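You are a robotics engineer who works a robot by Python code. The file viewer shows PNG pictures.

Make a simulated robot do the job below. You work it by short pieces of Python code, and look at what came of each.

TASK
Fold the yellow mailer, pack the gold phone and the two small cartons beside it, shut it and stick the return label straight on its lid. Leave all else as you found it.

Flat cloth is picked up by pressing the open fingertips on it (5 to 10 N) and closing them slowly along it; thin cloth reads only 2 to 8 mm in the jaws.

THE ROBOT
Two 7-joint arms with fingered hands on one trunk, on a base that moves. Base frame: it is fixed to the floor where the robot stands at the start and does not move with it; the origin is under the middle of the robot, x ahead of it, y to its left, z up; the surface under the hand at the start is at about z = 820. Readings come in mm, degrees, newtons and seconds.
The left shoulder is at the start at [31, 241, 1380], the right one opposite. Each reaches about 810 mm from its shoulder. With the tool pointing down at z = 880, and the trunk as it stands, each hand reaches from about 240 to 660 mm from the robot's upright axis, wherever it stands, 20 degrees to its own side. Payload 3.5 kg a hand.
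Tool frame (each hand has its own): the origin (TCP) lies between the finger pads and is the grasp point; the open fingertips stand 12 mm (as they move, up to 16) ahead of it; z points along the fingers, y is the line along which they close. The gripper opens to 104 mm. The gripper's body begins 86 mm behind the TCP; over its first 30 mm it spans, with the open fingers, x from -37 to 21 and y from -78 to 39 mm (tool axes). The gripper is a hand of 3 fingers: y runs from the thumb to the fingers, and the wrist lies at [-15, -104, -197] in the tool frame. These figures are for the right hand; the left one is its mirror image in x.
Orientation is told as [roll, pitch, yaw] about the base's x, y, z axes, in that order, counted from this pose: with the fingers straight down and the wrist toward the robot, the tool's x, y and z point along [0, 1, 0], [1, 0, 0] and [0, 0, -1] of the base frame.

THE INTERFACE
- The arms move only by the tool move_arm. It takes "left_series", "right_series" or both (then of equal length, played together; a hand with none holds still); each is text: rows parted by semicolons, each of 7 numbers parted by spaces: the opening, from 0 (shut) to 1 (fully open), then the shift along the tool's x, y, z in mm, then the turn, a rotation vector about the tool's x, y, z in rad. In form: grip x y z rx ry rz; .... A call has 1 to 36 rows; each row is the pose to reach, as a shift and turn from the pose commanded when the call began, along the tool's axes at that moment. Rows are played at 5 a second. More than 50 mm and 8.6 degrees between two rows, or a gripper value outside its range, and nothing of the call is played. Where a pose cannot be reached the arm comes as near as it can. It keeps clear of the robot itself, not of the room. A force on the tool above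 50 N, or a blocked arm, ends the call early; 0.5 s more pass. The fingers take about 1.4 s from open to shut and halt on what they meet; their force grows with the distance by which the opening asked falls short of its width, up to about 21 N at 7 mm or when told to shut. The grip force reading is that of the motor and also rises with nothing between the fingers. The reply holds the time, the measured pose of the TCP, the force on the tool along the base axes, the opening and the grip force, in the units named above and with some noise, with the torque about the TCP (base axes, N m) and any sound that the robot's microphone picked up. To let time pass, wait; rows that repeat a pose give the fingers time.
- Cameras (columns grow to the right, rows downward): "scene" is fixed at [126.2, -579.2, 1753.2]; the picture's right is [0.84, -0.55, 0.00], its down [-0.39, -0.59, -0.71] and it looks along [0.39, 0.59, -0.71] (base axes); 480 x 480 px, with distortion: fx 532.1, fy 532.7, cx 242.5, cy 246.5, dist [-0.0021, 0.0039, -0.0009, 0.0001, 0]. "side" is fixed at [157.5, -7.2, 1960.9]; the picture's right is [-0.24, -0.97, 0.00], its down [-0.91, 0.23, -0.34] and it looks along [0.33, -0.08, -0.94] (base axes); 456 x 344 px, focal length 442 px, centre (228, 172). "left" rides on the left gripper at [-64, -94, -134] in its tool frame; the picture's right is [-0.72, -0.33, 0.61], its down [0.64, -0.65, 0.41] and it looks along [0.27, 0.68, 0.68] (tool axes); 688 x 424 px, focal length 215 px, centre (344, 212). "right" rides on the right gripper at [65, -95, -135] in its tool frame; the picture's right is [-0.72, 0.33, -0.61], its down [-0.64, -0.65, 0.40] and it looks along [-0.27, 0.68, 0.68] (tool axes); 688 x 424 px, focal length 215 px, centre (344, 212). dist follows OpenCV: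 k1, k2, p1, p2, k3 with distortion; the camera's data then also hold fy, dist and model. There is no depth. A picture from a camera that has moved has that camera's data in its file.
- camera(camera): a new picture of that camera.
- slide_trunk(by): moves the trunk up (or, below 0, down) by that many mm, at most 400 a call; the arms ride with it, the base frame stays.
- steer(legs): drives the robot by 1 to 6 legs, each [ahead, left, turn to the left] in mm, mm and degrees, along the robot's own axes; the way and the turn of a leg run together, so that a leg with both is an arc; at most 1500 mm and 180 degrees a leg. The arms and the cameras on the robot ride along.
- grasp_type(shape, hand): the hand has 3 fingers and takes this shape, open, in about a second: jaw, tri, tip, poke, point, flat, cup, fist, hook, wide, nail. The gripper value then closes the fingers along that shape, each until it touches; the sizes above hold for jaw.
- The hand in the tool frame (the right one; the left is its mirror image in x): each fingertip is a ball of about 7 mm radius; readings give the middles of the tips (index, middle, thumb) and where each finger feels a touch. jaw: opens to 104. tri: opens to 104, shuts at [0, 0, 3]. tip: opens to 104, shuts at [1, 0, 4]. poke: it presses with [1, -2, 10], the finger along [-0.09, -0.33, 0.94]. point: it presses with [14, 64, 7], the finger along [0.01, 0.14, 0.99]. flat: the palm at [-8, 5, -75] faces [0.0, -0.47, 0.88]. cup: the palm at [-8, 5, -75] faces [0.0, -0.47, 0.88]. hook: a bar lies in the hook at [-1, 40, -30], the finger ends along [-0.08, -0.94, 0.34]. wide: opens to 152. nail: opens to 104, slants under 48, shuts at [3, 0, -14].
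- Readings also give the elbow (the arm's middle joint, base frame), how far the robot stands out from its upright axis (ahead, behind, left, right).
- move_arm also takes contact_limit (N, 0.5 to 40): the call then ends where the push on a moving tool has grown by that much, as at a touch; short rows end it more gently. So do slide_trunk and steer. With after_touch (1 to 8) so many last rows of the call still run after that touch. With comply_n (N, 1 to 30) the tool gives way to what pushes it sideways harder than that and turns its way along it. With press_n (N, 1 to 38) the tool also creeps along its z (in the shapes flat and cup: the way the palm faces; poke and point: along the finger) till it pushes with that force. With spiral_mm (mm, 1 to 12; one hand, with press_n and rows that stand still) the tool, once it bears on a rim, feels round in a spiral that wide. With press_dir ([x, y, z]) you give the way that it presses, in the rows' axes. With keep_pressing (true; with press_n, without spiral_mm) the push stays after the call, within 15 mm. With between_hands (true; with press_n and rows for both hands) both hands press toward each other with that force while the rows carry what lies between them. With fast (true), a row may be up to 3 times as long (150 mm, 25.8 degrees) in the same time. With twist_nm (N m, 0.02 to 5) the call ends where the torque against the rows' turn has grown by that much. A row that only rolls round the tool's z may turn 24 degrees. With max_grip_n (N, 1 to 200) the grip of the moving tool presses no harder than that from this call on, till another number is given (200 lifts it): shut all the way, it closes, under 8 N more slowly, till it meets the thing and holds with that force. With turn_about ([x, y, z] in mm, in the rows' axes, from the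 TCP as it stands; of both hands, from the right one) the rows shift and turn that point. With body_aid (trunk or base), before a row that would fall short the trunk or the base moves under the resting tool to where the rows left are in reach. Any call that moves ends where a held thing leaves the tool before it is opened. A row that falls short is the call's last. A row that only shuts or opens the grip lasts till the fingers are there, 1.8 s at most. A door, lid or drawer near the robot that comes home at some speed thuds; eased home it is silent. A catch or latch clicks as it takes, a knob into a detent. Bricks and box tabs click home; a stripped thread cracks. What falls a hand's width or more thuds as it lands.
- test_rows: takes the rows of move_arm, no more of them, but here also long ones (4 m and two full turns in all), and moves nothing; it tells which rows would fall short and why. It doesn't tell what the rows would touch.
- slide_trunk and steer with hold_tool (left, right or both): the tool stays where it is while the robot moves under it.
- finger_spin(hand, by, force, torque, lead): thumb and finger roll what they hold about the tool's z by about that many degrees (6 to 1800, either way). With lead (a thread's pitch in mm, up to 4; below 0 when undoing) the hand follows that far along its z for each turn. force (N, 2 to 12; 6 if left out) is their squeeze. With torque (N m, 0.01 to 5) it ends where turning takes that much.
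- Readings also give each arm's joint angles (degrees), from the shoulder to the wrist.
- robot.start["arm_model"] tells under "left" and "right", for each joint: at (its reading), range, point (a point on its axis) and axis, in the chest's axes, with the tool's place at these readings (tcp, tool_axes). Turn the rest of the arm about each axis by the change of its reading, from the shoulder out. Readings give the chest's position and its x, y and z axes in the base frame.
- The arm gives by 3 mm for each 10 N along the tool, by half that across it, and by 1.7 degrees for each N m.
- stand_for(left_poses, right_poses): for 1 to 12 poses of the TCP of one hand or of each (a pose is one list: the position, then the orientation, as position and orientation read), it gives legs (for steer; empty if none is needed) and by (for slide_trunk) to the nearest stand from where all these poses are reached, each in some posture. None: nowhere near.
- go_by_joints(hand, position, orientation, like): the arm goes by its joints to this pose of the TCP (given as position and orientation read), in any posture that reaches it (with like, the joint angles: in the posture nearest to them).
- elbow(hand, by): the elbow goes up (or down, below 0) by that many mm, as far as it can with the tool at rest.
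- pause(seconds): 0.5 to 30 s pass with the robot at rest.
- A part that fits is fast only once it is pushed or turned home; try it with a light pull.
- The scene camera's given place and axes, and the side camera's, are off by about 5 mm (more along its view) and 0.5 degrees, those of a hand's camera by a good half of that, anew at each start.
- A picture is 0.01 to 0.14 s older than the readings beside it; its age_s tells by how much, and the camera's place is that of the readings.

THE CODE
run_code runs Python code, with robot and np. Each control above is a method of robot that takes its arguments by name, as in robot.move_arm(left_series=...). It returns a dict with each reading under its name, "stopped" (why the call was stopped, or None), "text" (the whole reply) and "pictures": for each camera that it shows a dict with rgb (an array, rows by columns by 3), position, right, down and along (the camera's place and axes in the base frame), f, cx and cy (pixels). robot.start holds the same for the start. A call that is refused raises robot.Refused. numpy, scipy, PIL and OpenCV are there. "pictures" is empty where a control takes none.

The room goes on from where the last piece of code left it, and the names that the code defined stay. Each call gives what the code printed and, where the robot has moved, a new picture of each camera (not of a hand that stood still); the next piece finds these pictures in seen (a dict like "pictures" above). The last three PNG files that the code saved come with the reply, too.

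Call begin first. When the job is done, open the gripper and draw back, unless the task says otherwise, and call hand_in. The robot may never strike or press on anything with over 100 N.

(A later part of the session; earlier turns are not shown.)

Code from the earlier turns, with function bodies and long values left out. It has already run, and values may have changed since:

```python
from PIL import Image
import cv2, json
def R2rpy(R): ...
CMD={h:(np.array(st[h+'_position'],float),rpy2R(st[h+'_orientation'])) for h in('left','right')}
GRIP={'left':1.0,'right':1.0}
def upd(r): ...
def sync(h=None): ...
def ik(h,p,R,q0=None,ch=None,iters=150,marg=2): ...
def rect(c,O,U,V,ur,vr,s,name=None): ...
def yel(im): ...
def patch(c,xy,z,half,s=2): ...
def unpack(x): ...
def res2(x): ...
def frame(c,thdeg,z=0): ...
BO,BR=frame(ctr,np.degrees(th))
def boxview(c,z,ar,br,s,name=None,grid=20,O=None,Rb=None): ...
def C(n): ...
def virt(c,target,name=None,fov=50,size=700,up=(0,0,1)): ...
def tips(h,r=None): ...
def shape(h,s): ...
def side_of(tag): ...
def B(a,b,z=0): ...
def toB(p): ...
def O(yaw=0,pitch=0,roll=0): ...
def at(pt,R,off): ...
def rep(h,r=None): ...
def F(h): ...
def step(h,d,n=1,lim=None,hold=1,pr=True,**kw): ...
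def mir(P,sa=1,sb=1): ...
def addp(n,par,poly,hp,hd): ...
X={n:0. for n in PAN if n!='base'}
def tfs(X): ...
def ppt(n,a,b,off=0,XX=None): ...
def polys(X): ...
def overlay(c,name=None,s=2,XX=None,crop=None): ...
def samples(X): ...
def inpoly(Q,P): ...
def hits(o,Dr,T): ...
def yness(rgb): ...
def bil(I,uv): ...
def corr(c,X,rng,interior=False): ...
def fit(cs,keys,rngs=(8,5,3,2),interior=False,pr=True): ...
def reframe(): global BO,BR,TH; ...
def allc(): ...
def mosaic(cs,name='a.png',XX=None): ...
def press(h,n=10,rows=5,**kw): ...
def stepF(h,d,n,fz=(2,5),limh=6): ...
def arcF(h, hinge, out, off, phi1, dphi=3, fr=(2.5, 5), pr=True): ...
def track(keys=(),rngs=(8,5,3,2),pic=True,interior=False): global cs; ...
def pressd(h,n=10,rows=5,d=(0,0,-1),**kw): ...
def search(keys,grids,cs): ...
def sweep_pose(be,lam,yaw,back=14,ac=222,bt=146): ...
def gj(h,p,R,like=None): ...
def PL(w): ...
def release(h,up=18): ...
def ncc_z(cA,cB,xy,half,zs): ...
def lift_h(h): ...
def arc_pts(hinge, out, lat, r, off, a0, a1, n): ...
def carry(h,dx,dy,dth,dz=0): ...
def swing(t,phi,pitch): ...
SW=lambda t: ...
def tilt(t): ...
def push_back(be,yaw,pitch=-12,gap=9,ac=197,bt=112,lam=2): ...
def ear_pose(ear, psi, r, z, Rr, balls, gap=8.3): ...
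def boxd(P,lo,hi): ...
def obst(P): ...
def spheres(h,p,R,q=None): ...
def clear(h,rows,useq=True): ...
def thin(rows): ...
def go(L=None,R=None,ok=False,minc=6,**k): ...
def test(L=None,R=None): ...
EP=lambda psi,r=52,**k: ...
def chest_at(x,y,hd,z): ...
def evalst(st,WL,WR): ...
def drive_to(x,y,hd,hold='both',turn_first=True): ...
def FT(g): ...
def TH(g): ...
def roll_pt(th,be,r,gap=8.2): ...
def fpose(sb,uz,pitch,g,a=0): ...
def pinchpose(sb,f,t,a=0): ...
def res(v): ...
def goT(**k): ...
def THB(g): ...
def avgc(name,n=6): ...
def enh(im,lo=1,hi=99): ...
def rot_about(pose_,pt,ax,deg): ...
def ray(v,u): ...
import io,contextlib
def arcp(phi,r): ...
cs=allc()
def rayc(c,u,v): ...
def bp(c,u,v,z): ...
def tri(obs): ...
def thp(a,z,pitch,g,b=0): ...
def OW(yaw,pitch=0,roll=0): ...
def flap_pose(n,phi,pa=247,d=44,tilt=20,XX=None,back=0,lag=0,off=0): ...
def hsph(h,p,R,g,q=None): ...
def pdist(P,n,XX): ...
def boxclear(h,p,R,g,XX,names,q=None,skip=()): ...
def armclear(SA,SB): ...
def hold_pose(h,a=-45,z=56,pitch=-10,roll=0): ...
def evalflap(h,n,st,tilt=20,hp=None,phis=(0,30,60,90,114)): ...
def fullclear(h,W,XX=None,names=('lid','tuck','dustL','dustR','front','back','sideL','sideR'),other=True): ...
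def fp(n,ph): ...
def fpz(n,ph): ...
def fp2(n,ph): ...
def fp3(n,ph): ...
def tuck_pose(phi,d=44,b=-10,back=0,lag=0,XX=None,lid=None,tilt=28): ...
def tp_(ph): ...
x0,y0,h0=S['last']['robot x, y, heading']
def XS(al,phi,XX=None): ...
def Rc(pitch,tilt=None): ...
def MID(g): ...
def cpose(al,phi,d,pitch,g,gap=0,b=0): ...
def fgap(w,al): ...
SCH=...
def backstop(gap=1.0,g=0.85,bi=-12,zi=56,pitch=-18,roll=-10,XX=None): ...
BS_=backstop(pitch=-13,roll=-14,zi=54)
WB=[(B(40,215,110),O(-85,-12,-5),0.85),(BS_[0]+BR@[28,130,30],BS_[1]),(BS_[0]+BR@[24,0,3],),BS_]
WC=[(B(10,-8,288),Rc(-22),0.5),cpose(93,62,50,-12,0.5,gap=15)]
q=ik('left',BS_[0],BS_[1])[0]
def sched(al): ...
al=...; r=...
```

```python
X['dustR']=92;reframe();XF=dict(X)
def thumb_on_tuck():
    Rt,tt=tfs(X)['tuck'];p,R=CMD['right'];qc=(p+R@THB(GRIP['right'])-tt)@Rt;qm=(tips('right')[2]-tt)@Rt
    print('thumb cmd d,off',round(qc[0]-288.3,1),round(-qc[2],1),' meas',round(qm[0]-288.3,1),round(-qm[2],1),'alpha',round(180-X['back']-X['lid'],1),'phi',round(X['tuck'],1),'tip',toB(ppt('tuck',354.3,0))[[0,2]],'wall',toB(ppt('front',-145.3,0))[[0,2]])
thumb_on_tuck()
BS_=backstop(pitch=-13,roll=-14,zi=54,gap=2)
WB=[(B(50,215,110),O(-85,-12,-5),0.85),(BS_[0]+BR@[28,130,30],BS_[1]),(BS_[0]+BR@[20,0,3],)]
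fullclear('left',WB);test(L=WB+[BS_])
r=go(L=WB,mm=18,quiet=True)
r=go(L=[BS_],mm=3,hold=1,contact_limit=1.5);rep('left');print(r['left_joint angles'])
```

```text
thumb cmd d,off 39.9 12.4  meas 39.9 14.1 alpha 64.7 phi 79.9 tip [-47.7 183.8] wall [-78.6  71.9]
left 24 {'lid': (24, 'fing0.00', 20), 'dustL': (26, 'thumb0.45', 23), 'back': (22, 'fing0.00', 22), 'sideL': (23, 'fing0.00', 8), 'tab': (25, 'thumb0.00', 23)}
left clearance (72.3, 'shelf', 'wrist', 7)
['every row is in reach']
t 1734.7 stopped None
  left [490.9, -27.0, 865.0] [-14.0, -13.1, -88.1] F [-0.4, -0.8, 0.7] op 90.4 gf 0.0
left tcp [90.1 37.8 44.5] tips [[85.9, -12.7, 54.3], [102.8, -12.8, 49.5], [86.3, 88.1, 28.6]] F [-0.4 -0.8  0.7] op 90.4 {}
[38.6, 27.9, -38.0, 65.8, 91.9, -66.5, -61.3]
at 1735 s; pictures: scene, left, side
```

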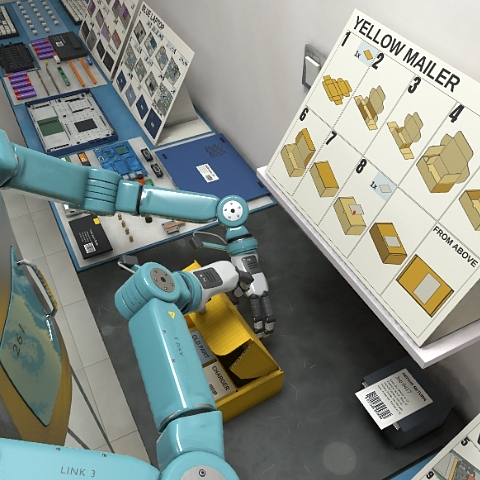

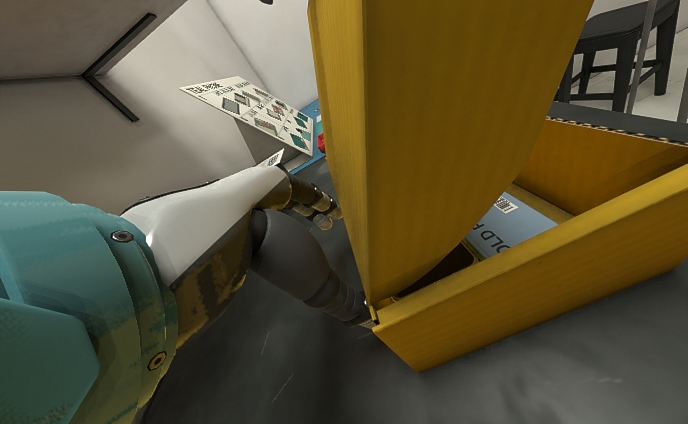

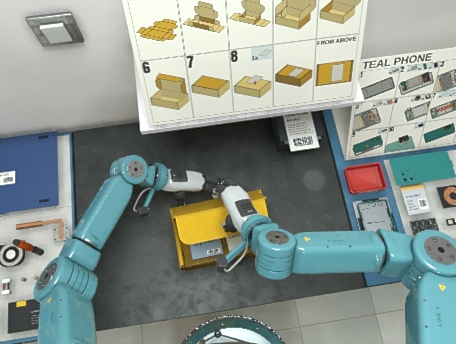

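```python
from scipy.optimize import brentq
GAP=4.2
def cp2(al,phi,d,fg=3,g=0.5):
    f=lambda pt: fgap_(cpose(al,phi,d,pt,g,gap=GAP),al)-fg
    pt=-12 if f(-12)>0 else brentq(f,-60,-12)
    return cpose(al,phi,d,pt,g,gap=GAP)
def fgap_(w,al):
    Rl,tl=tfs(XS(al,90))['lid'];q=(w[0]+w[1]@MID(w[2])-tl)@Rl;return -q[2]-8.2
S2=np.array([(64.7,79.9,39.9),(52,80,38.7),(44,82,37.7),(38,86,36.8),(33,91,36),(29,94,35.5),(24,94,35.3),(19,94,35)])
def s2(al): return (al,)+tuple(np.interp(-al,-S2[:,0],S2[:,i]) for i in(1,2))
print(toB(cp2(*s2(64.7))[0])-toB(CMD['right'][0]))
for al in(59,53,47,41,36):
    with contextlib.redirect_stdout(io.StringIO()): r=go(R=[cp2(*s2(al+2.7)),cp2(*s2(al))],mm=10,hold=2,quiet=True)
    f=np.array(r['right_mean force'])@BR;print(al,f.round(1),F('left').round(1),toB(r['right_position'])-toB(CMD['right'][0]),r.get('right_touch'),r.get('left_touch'))
    if r['stopped'] or np.linalg.norm(f)>10: break
X.update(XS(al,s2(al)[1]))
track(['back','lid','tuck','front'],(10,6,3,2));thumb_on_tuck()
Image.fromarray(np.hstack([virt(cs[[c['name'] for c in cs].index(h)],B(-75,b,80),None,fov=55,size=700)['rgb'] for h,b in(('right',40),('left',60))])).save('b.png')
```

```text
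[ 0.1 -0.5  0.1]
59 [-1.   0.3  2.5] [ 0.4 -0.4  0.3] [-0.9  1.3 -0.8] [None, None, [-5.4, -36.8, 11.9]] None
53 [-0.6  0.4  2.4] [ 0.1  0.1 -0.1] [-0.7  0.9 -0.1] [None, None, [-5.6, -36.1, 11.0]] None
47 [-0.7 -0.3  2.8] [-0.8  0.2 -0.2] [0.2 0.2 0.6] [None, None, [-4.9, -36.7, 11.4]] None
41 [-2.1 -0.7  2.3] [ 1.3 -0.1  0.5] [-1.1 -0.1 -0.2] [None, None, [-4.3, -34.7, 10.3]] None
36 [-2.1 -0.2  2.8] [ 0.3 -0.9  1.2] [-2.5  0.8  0.8] [None, None, [-2.4, -31.9, 8.7]] None
fit {'x': 403.0, 'y': -60.9, 'th': -2.0, 'back': 90.6, 'lid': 52.9, 'tuck': 79.3, 'front': 101.5} [200, 216, 118, 90] med 0.43
thumb cmd d,off 39.1 6.0  meas 40.8 7.8 alpha 36.5 phi 79.3 tip [-86.5 112.2] wall [-56.8  70.6]
at 1740 s; pictures: scene, right, side, a.png, b.png
```

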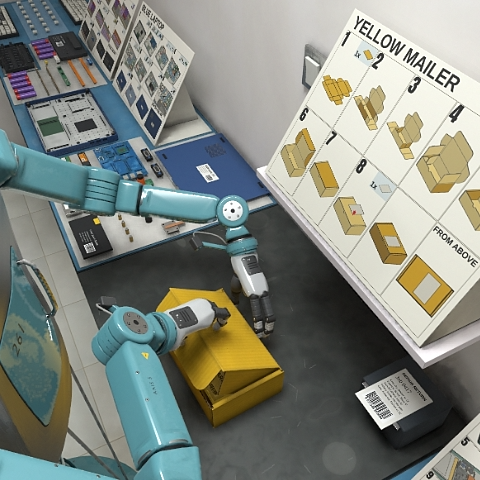

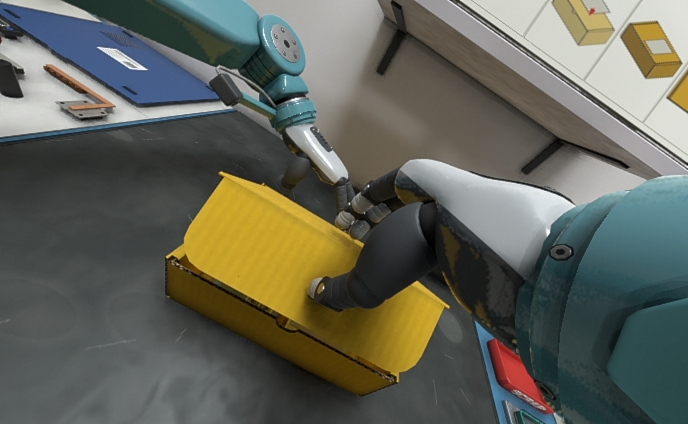

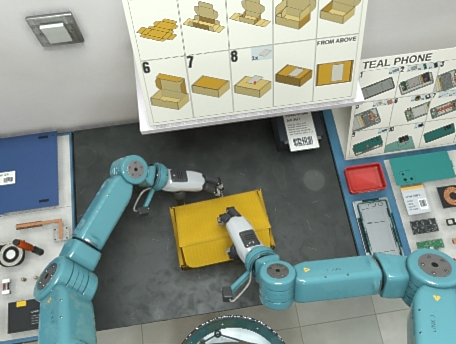

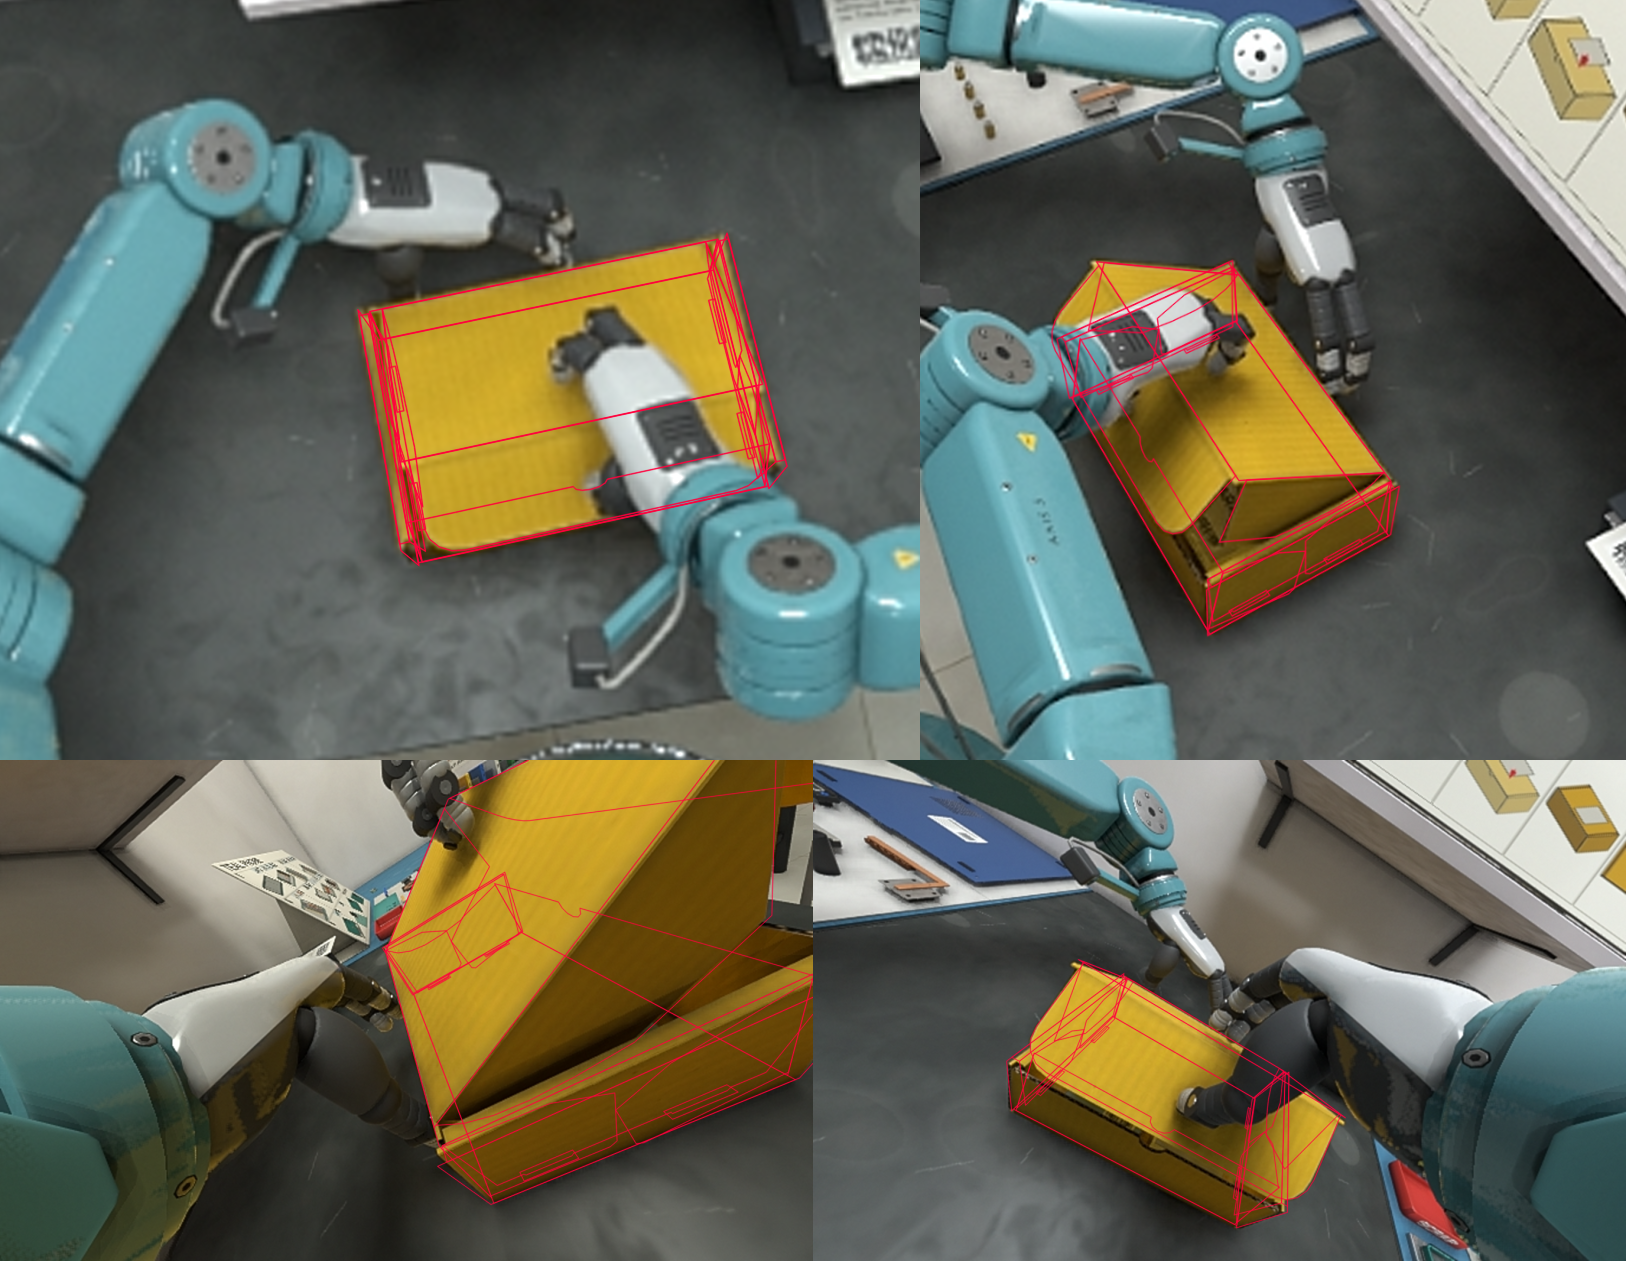

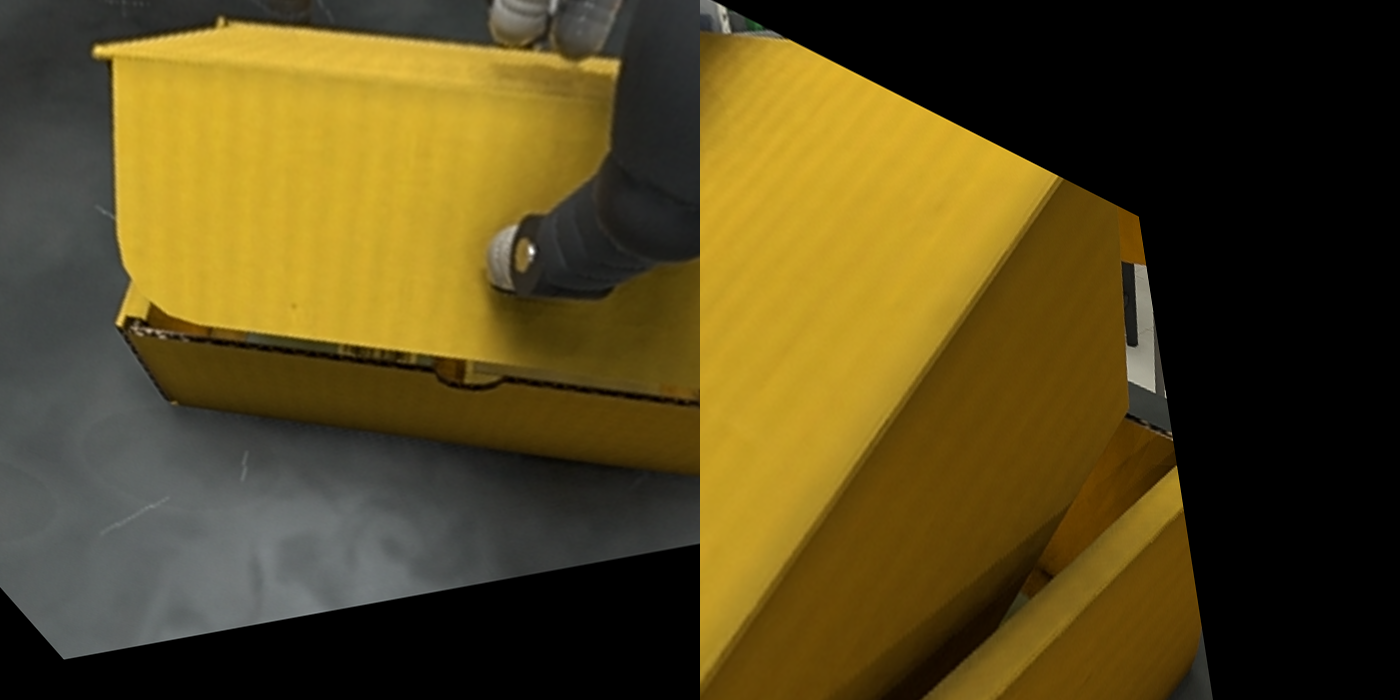

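```python
X.update(front=86.5,x=401,y=-61.5,back=89,lid=54.5,tuck=81,sideL=86.5)
cs=allc();fit(cs,['x','y','th','back','lid','tuck'],(4,3,2,1.5));thumb_on_tuck()
d={c['name']:c for c in cs}
a=overlay(d['right'],s=3,crop=(140,150,470,410));b=overlay(d['scene'],s=5,crop=(150,275,300,431))
Image.fromarray(np.hstack([a,b])).save('a.png')
```

```text
fit {'x': 403.0, 'y': -60.9, 'th': -2.0, 'back': 90.6, 'lid': 52.9, 'tuck': 79.1} [194, 213, 116, 86] med 0.44
thumb cmd d,off 39.0 5.9  meas 40.7 7.7 alpha 36.5 phi 79.1 tip [-86.7 112.2] wall [-75.3  71.9]
at 1740 s; pictures: a.png
```

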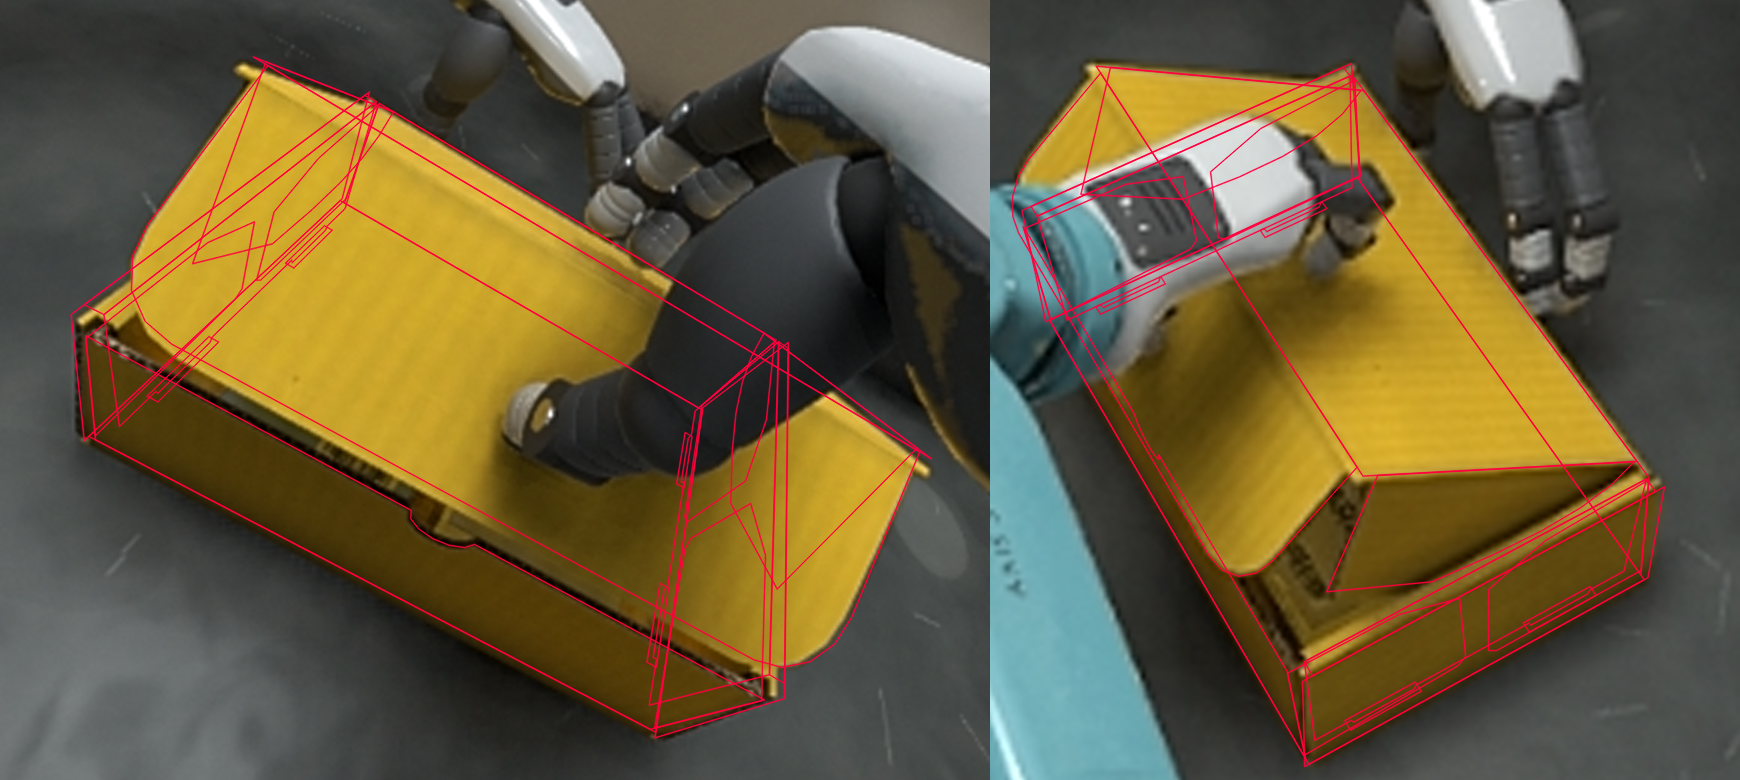

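```python
reframe();XF=dict(X);GAP=-2.3
print(toB(cp2(36.5,79.1,39)[0])-toB(CMD['right'][0]),fgap_((CMD['right'][0],CMD['right'][1],0.5),36.5))
def stepc(al,phi,d,fg=2):
    with contextlib.redirect_stdout(io.StringIO()): r=go(R=[cp2(al,phi,d,fg)],mm=4,deg=3,hold=2,quiet=True)
    f=np.array(r['right_mean force'])@BR;print((al,phi),f.round(1),F('left').round(1),toB(r['right_position'])-toB(CMD['right'][0]),r.get('right_touch'),r.get('left_touch'));return r,f
for s in[(35.5,84,38.6),(34.5,89,38.2),(33.5,94,37.8),(33,98,37.5)]:
    r,f=stepc(*s)
    if r['stopped'] or np.linalg.norm(f)>12: break
X.update(XS(s[0],s[1]-5))
def look():
    global cs
    cs=allc();fit(cs,['x','y','th','back','lid','tuck'],(6,4,3,2,1.5));thumb_on_tuck()
    d={c['name']:c for c in cs}
    a=overlay(d['right'],s=3,crop=(140,150,470,410));b=overlay(d['scene'],s=5,crop=(150,275,300,431))
    a0=cv2.resize(d['right']['rgb'],None,fx=3,fy=3,interpolation=cv2.INTER_CUBIC)[450:1230,420:1410];b0=cv2.resize(d['scene']['rgb'],None,fx=5,fy=5,interpolation=cv2.INTER_CUBIC)[1375:2155,750:1500]
    Image.fromarray(np.vstack([np.hstack([a,b]),np.hstack([a0,b0])])).save('a.png')
    print('tip radius',np.linalg.norm(ppt('tuck',354.3,0)-ppt('lid',145.3,0)).round(1),'wall radius',np.linalg.norm(ppt('front',-145.3,0)-ppt('lid',145.3,0)).round(1))
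look()
```

```text
[-0.2  1.1  0.6] 2.1879653866180675
(35.5, 84) [-2.7 -0.6  2.5] [ 1.4 -0.8 -0.5] [-2.1  0.1  0.6] [None, None, [-1.1, -30.9, 7.4]] [None, None, [-6.2, -53.1, 4.6]]
(34.5, 89) [-3.7 -1.   2.6] [ 2.2  0.5 -0.5] [-0.5 -0.7  0.4] [None, None, [-0.7, -30.0, 6.5]] [[-11.5, 51.0, 4.7], None, [-6.8, -52.4, 4.3]]
(33.5, 94) [-3.7 -1.3  2.5] [3.  1.3 0. ] [-2.1 -0.1  0.1] [None, None, [-0.7, -30.6, 7.0]] [[-11.6, 50.8, 5.9], None, [-5.9, -53.3, 4.7]]
(33, 98) [-3.7 -1.1  2.6] [2.1 0.6 0.1] [-2.   0.8 -0.4] [None, None, [-0.9, -28.5, 7.2]] [[-12.5, 48.9, 6.0], None, [-6.3, -50.2, 4.3]]
fit {'x': 405.9, 'y': -61.2, 'th': -1.5, 'back': 90.7, 'lid': 57.2, 'tuck': 86.8} [185, 208, 133, 74] med 0.36
thumb cmd d,off 37.3 1.5  meas 39.0 3.0 alpha 32.1 phi 86.8 tip [-82.9  94.1] wall [-75.7  71.9]
tip radius 160.8 wall radius 152.1
at 1744 s; pictures: scene, right, side, a.png
```

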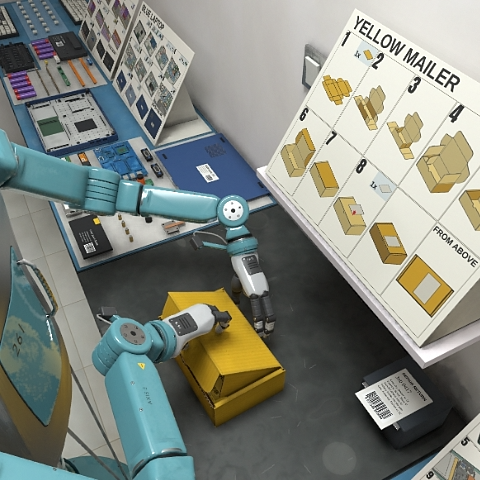

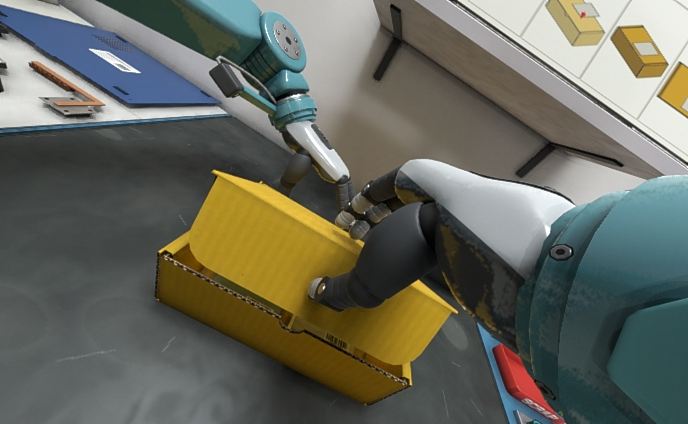

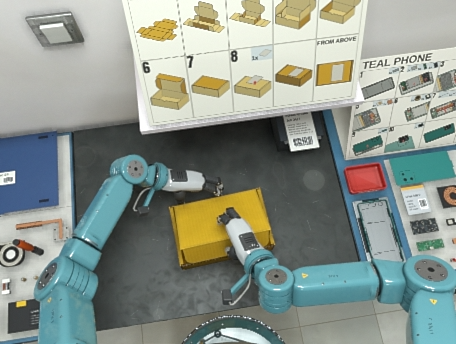

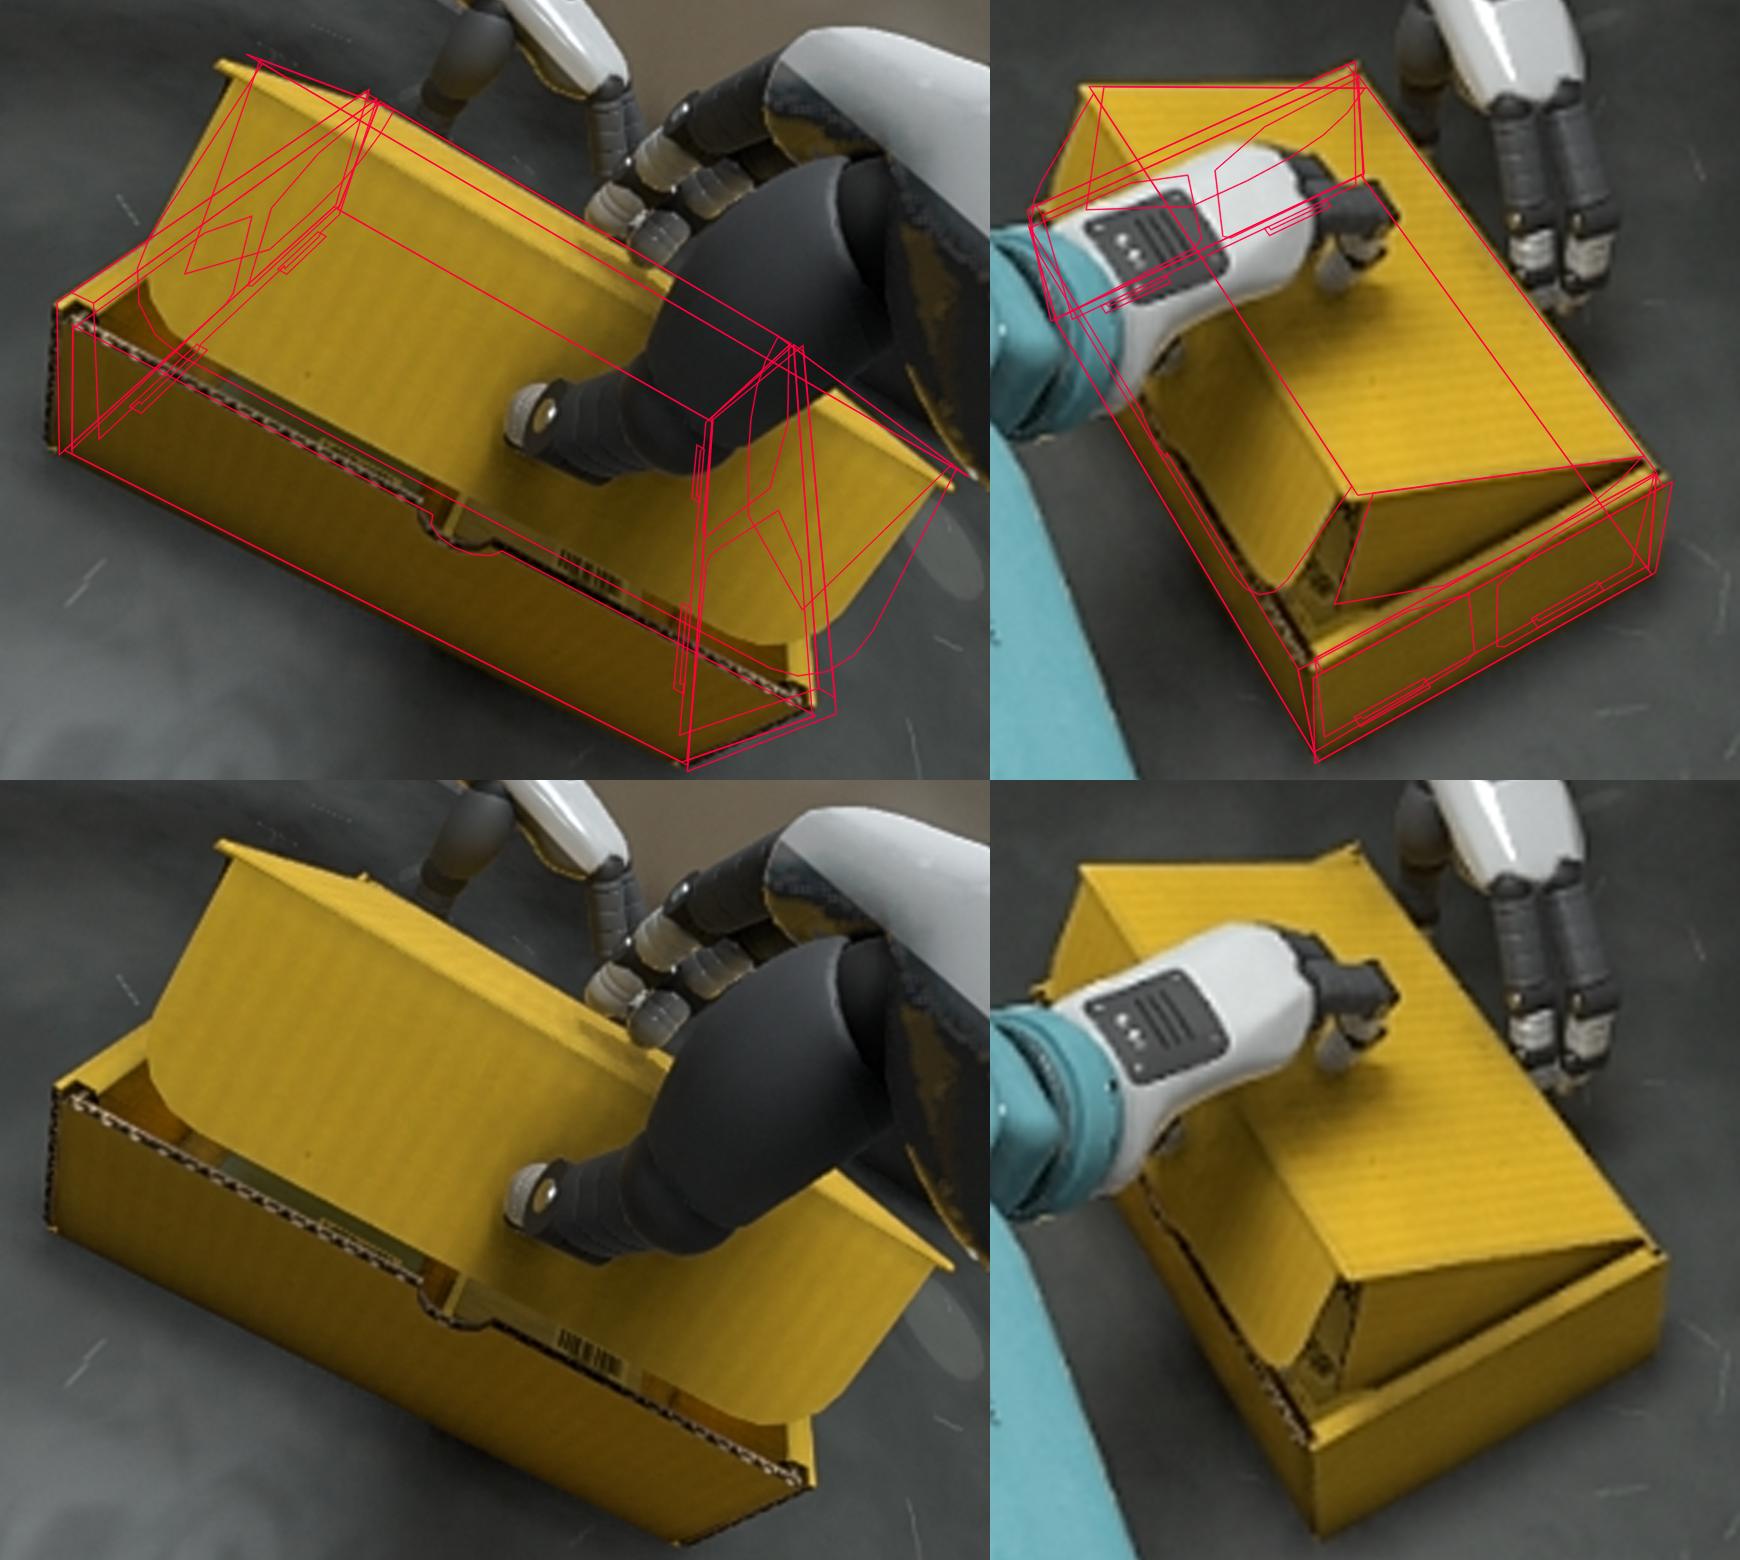

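```python
reframe()
def edgeviews():
    sc=avgc('scene',4);rr=avgc('right',2);sd=avgc('side',3)
    i1=np.ascontiguousarray(rect(rr,B(-78,0,0),-BR[:,1],np.array([0,0,1.]),(-120,120),(50,130),5))
    i2=np.ascontiguousarray(rect(sc,B(0,0,72),-BR[:,1],BR[:,0],(-120,120),(-100,-40),5))
    i3=np.ascontiguousarray(rect(sd,B(0,0,72),-BR[:,1],BR[:,0],(-120,120),(-100,-40),5))
    for im,hi,lo in((i1,130,50),(i2,-40,-100),(i3,-40,-100)):
        im[:]=np.clip(255*(im/200.)**0.7,0,255)
        for v in range(lo,hi+1,5):
            y=int((hi-v)*5);cv2.line(im,(0,y),(40 if v%10==0 else 20,y),(0,255,255),1);cv2.line(im,(1160,y),(1200,y),(0,255,255),1);cv2.line(im,(395,y),(405,y),(0,255,255),1);cv2.line(im,(895,y),(905,y),(0,255,255),1)
            if v%10==0: cv2.putText(im,str(v),(42,y+4),0,0.45,(255,0,0),1)
    Image.fromarray(np.vstack([i1,i2,i3])).save('a.png')
    return [toB(c['position'])[[0,2]] for c in(rr,sc,sd)]
CP=edgeviews();print(CP)
def tri2(z_r,a_s,k=1):
    p1,d1=CP[0],np.array([-78,z_r])-CP[0];p2,d2=CP[k],np.array([a_s,72])-CP[k]
    t=np.linalg.solve(np.c_[d1,-d2],p2-p1);return (p1+t[0]*d1).round(1)
```

```text
[array([-173.5,  242.5]), array([-268. ,  934.9]), array([-249.7, 1140.2])]
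at 1744 s; pictures: a.png
```

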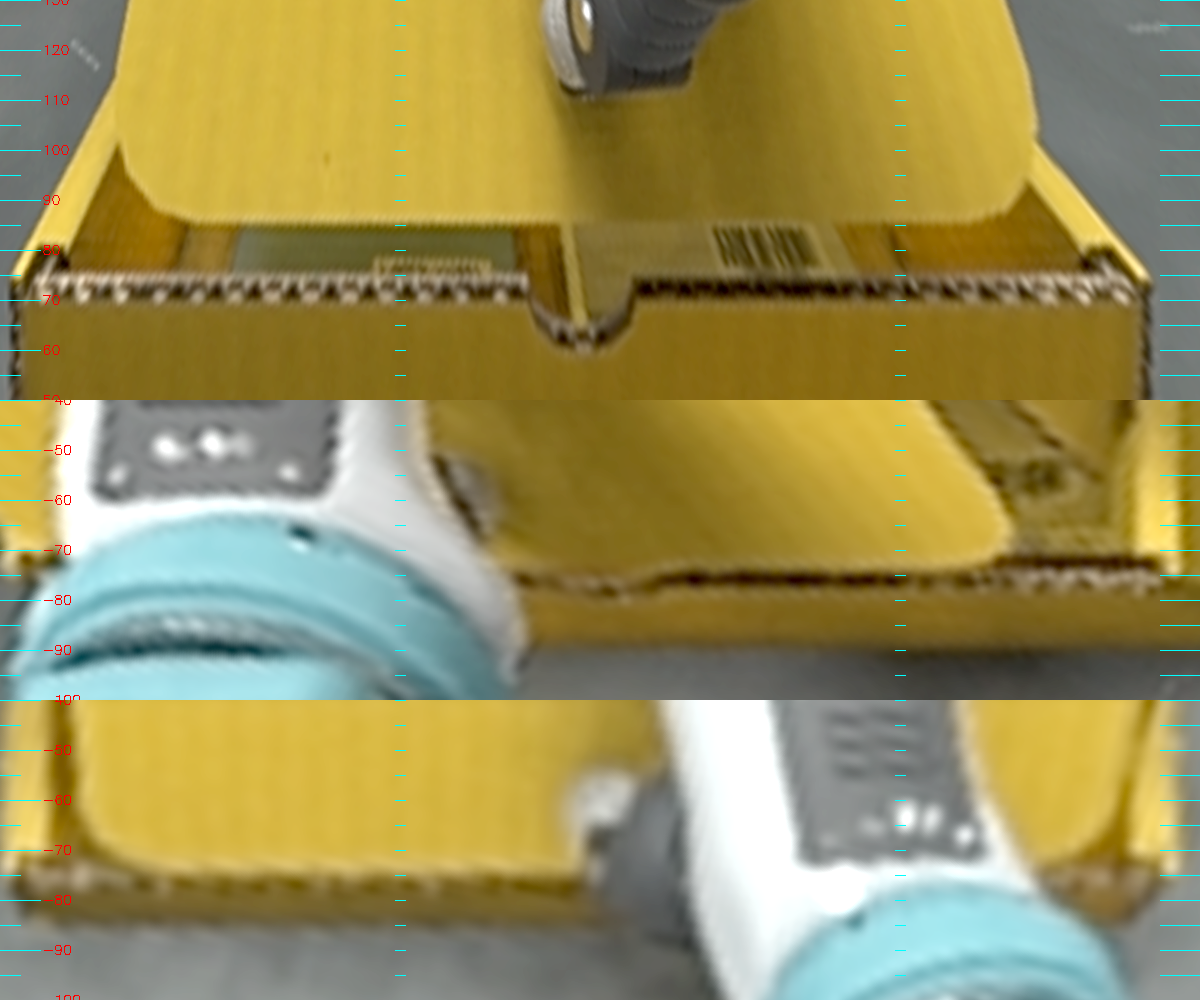

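```python
p,R=CMD['left'];IDX=np.array([-6,7+52*0.85,3.]);I0=toB(p+R@IDX);T0_=toB(p+R@THB(0.85));print(I0,T0_)
best=None
for yaw in np.arange(-100,-78,0.25):
    Rn=O(yaw,0,-14);pn=B(I0[0]+0.3,I0[1],22)-Rn@IDX;e=abs(toB(pn+Rn@THB(0.85))[0]-T0_[0])
    if best is None or e<best[0]: best=(e,pn,Rn)
W=[(best[1],best[2])];print(toB(best[1]+best[2]@THB(0.85)));test(L=W);fullclear('left',W)
r=go(L=W,mm=4,deg=2,hold=2,quiet=True);rep('left');rep('right')
look();CP=edgeviews()
```

```text
[ 80.3 -13.2  53.5] [80.2 87.5 29.3]
[80.3 90.3 21. ]
left clearance (57.1, 'shelf', 'wrist', 1)
['every row is in reach']
left 3 {'lid': (4, 'thumb0.45', 0), 'dustL': (7, 'thumb0.45', 0), 'back': (-2, 'thumb0.00', 0), 'sideL': (13, 'thumb0.45', 0), 'tab': (10, 'fing0.00', 2)}
left tcp [83.9 39.2 24.6] tips [[79.7, -11.8, 22.3], [95.9, -11.3, 18.0], [80.9, 89.3, 20.5]] F [ 1.8 -0.1 -0.1] op 88.4 {'left_mean force': [1.17, -0.21, 0.61], 'left_touch': [[-11.3, 49.7, 5.7], None, [-6.1, -50.1, 5.4]]}
right tcp [-40.2   0.5 130. ] tips [[-7.6, 7.8, 136.9], [-6.3, -9.8, 133.5], [-72.4, 1.5, 117.8]] F [-2.7 -1.1  1.2] op 52.0 {'right_mean force': [-3.0, -0.57, 2.17], 'right_touch': [None, None, [-1.1, -28.4, 7.0]]}
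fit {'x': 404.7, 'y': -58.4, 'th': -1.5, 'back': 89.5, 'lid': 59.8, 'tuck': 96.9} [202, 165, 127, 156] med 0.5
thumb cmd d,off 32.8 8.6  meas 34.1 10.2 alpha 30.7 phi 96.9 tip [-75.9  84.5] wall [-79.9  71.9]
tip radius 150.1 wall radius 153.5
at 1746 s; pictures: scene, left, side, a.png
```

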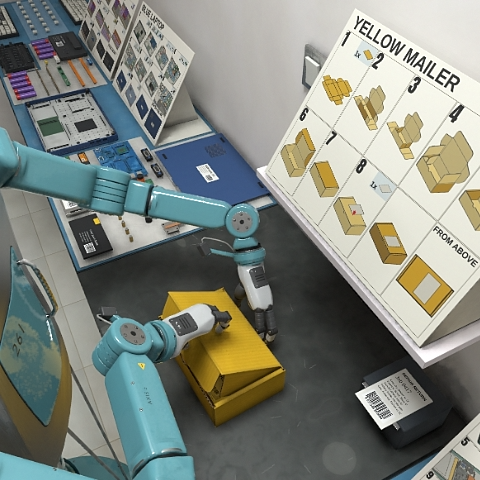

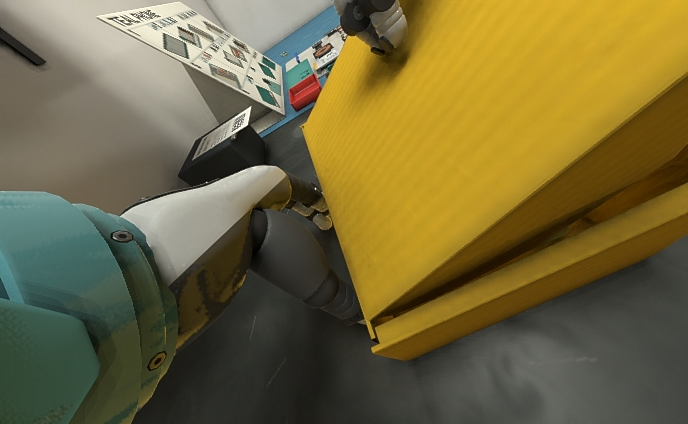

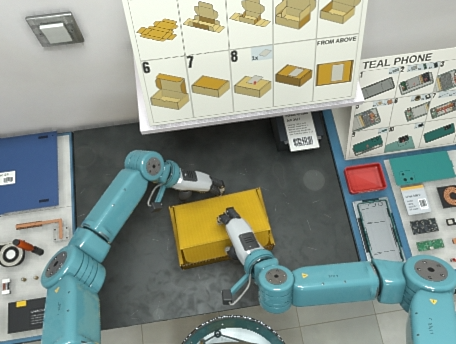

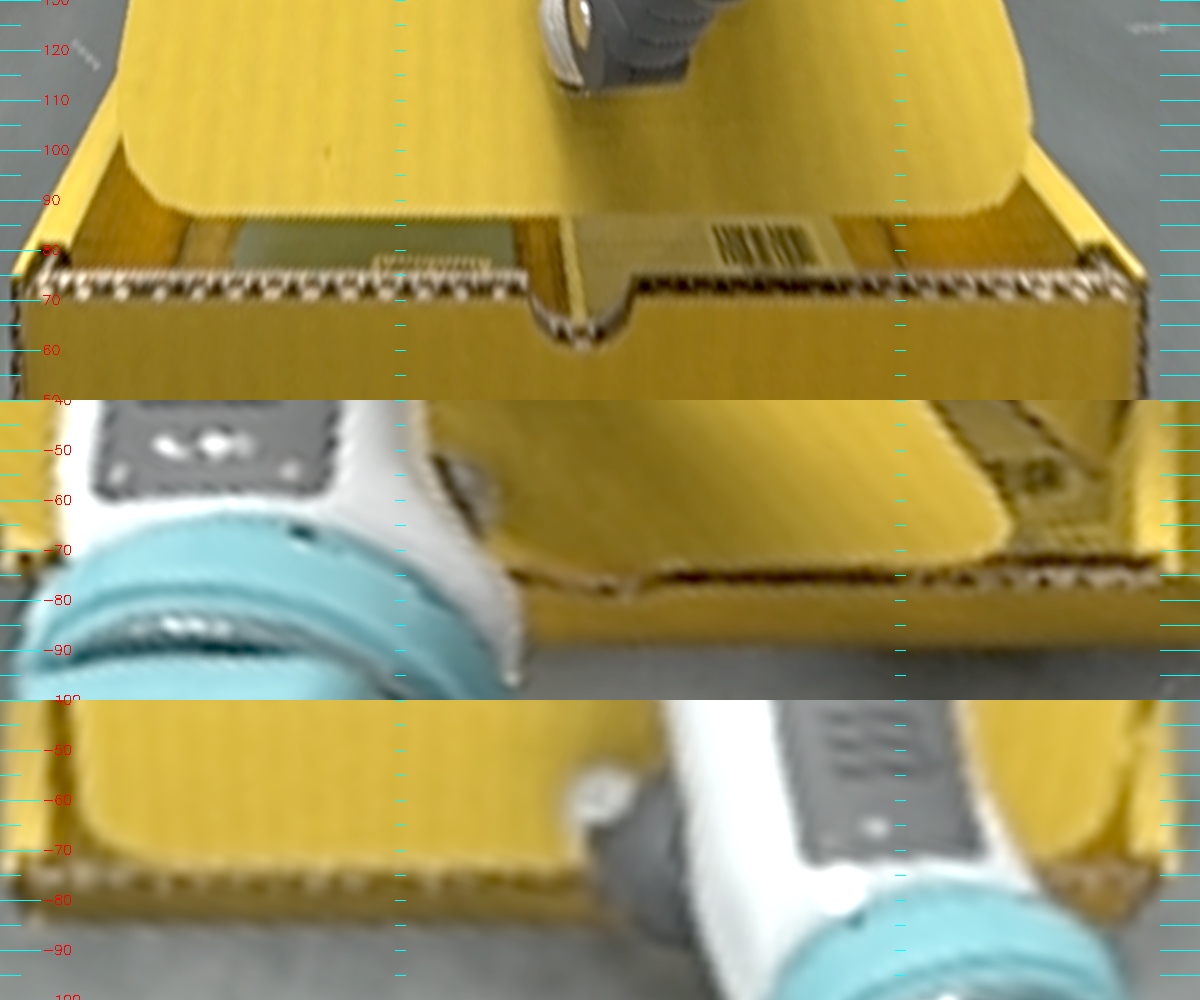

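```python
HG=B(75,0,72);AX=-BR[:,1]
def down(deg,da=0,g=None,w=None):
    w=w or CMD['right'];p,R=rot_about(w,HG,AX,deg);return (p+BR@[da,0,0],R,g)
print(toB(down(4)[0])-toB(CMD['right'][0]))
r=go(R=[down(1,3.2)],mm=2,hold=1,quiet=True)
r=go(R=[down(3)],mm=3,hold=2,contact_limit=5,quiet=True);rep('right');rep('left')
CP=edgeviews()
```

```text
[-3.8  0.  -8.1]
right tcp [-41.3   0.5 123.4] tips [[-9.3, 7.8, 132.6], [-7.7, -9.9, 129.2], [-72.6, 1.5, 109.0]] F [-3.8 -0.6  1.5] op 52.1 {'right_mean force': [-2.95, 0.05, 1.92], 'right_touch': [None, None, [-0.6, -28.9, 7.3]]}
left tcp [84.  39.3 24.6] tips [[81.2, -11.2, 21.9], [96.0, -11.2, 18.1], [81.0, 89.4, 20.4]] F [ 1.8 -0.6  0.4] op 88.4 {'left_mean force': [1.99, -0.28, 0.23], 'left_touch': [[-11.6, 49.6, 5.7], None, [-6.2, -49.8, 5.0]]}
at 1748 s; pictures: scene, right, side, a.png
```

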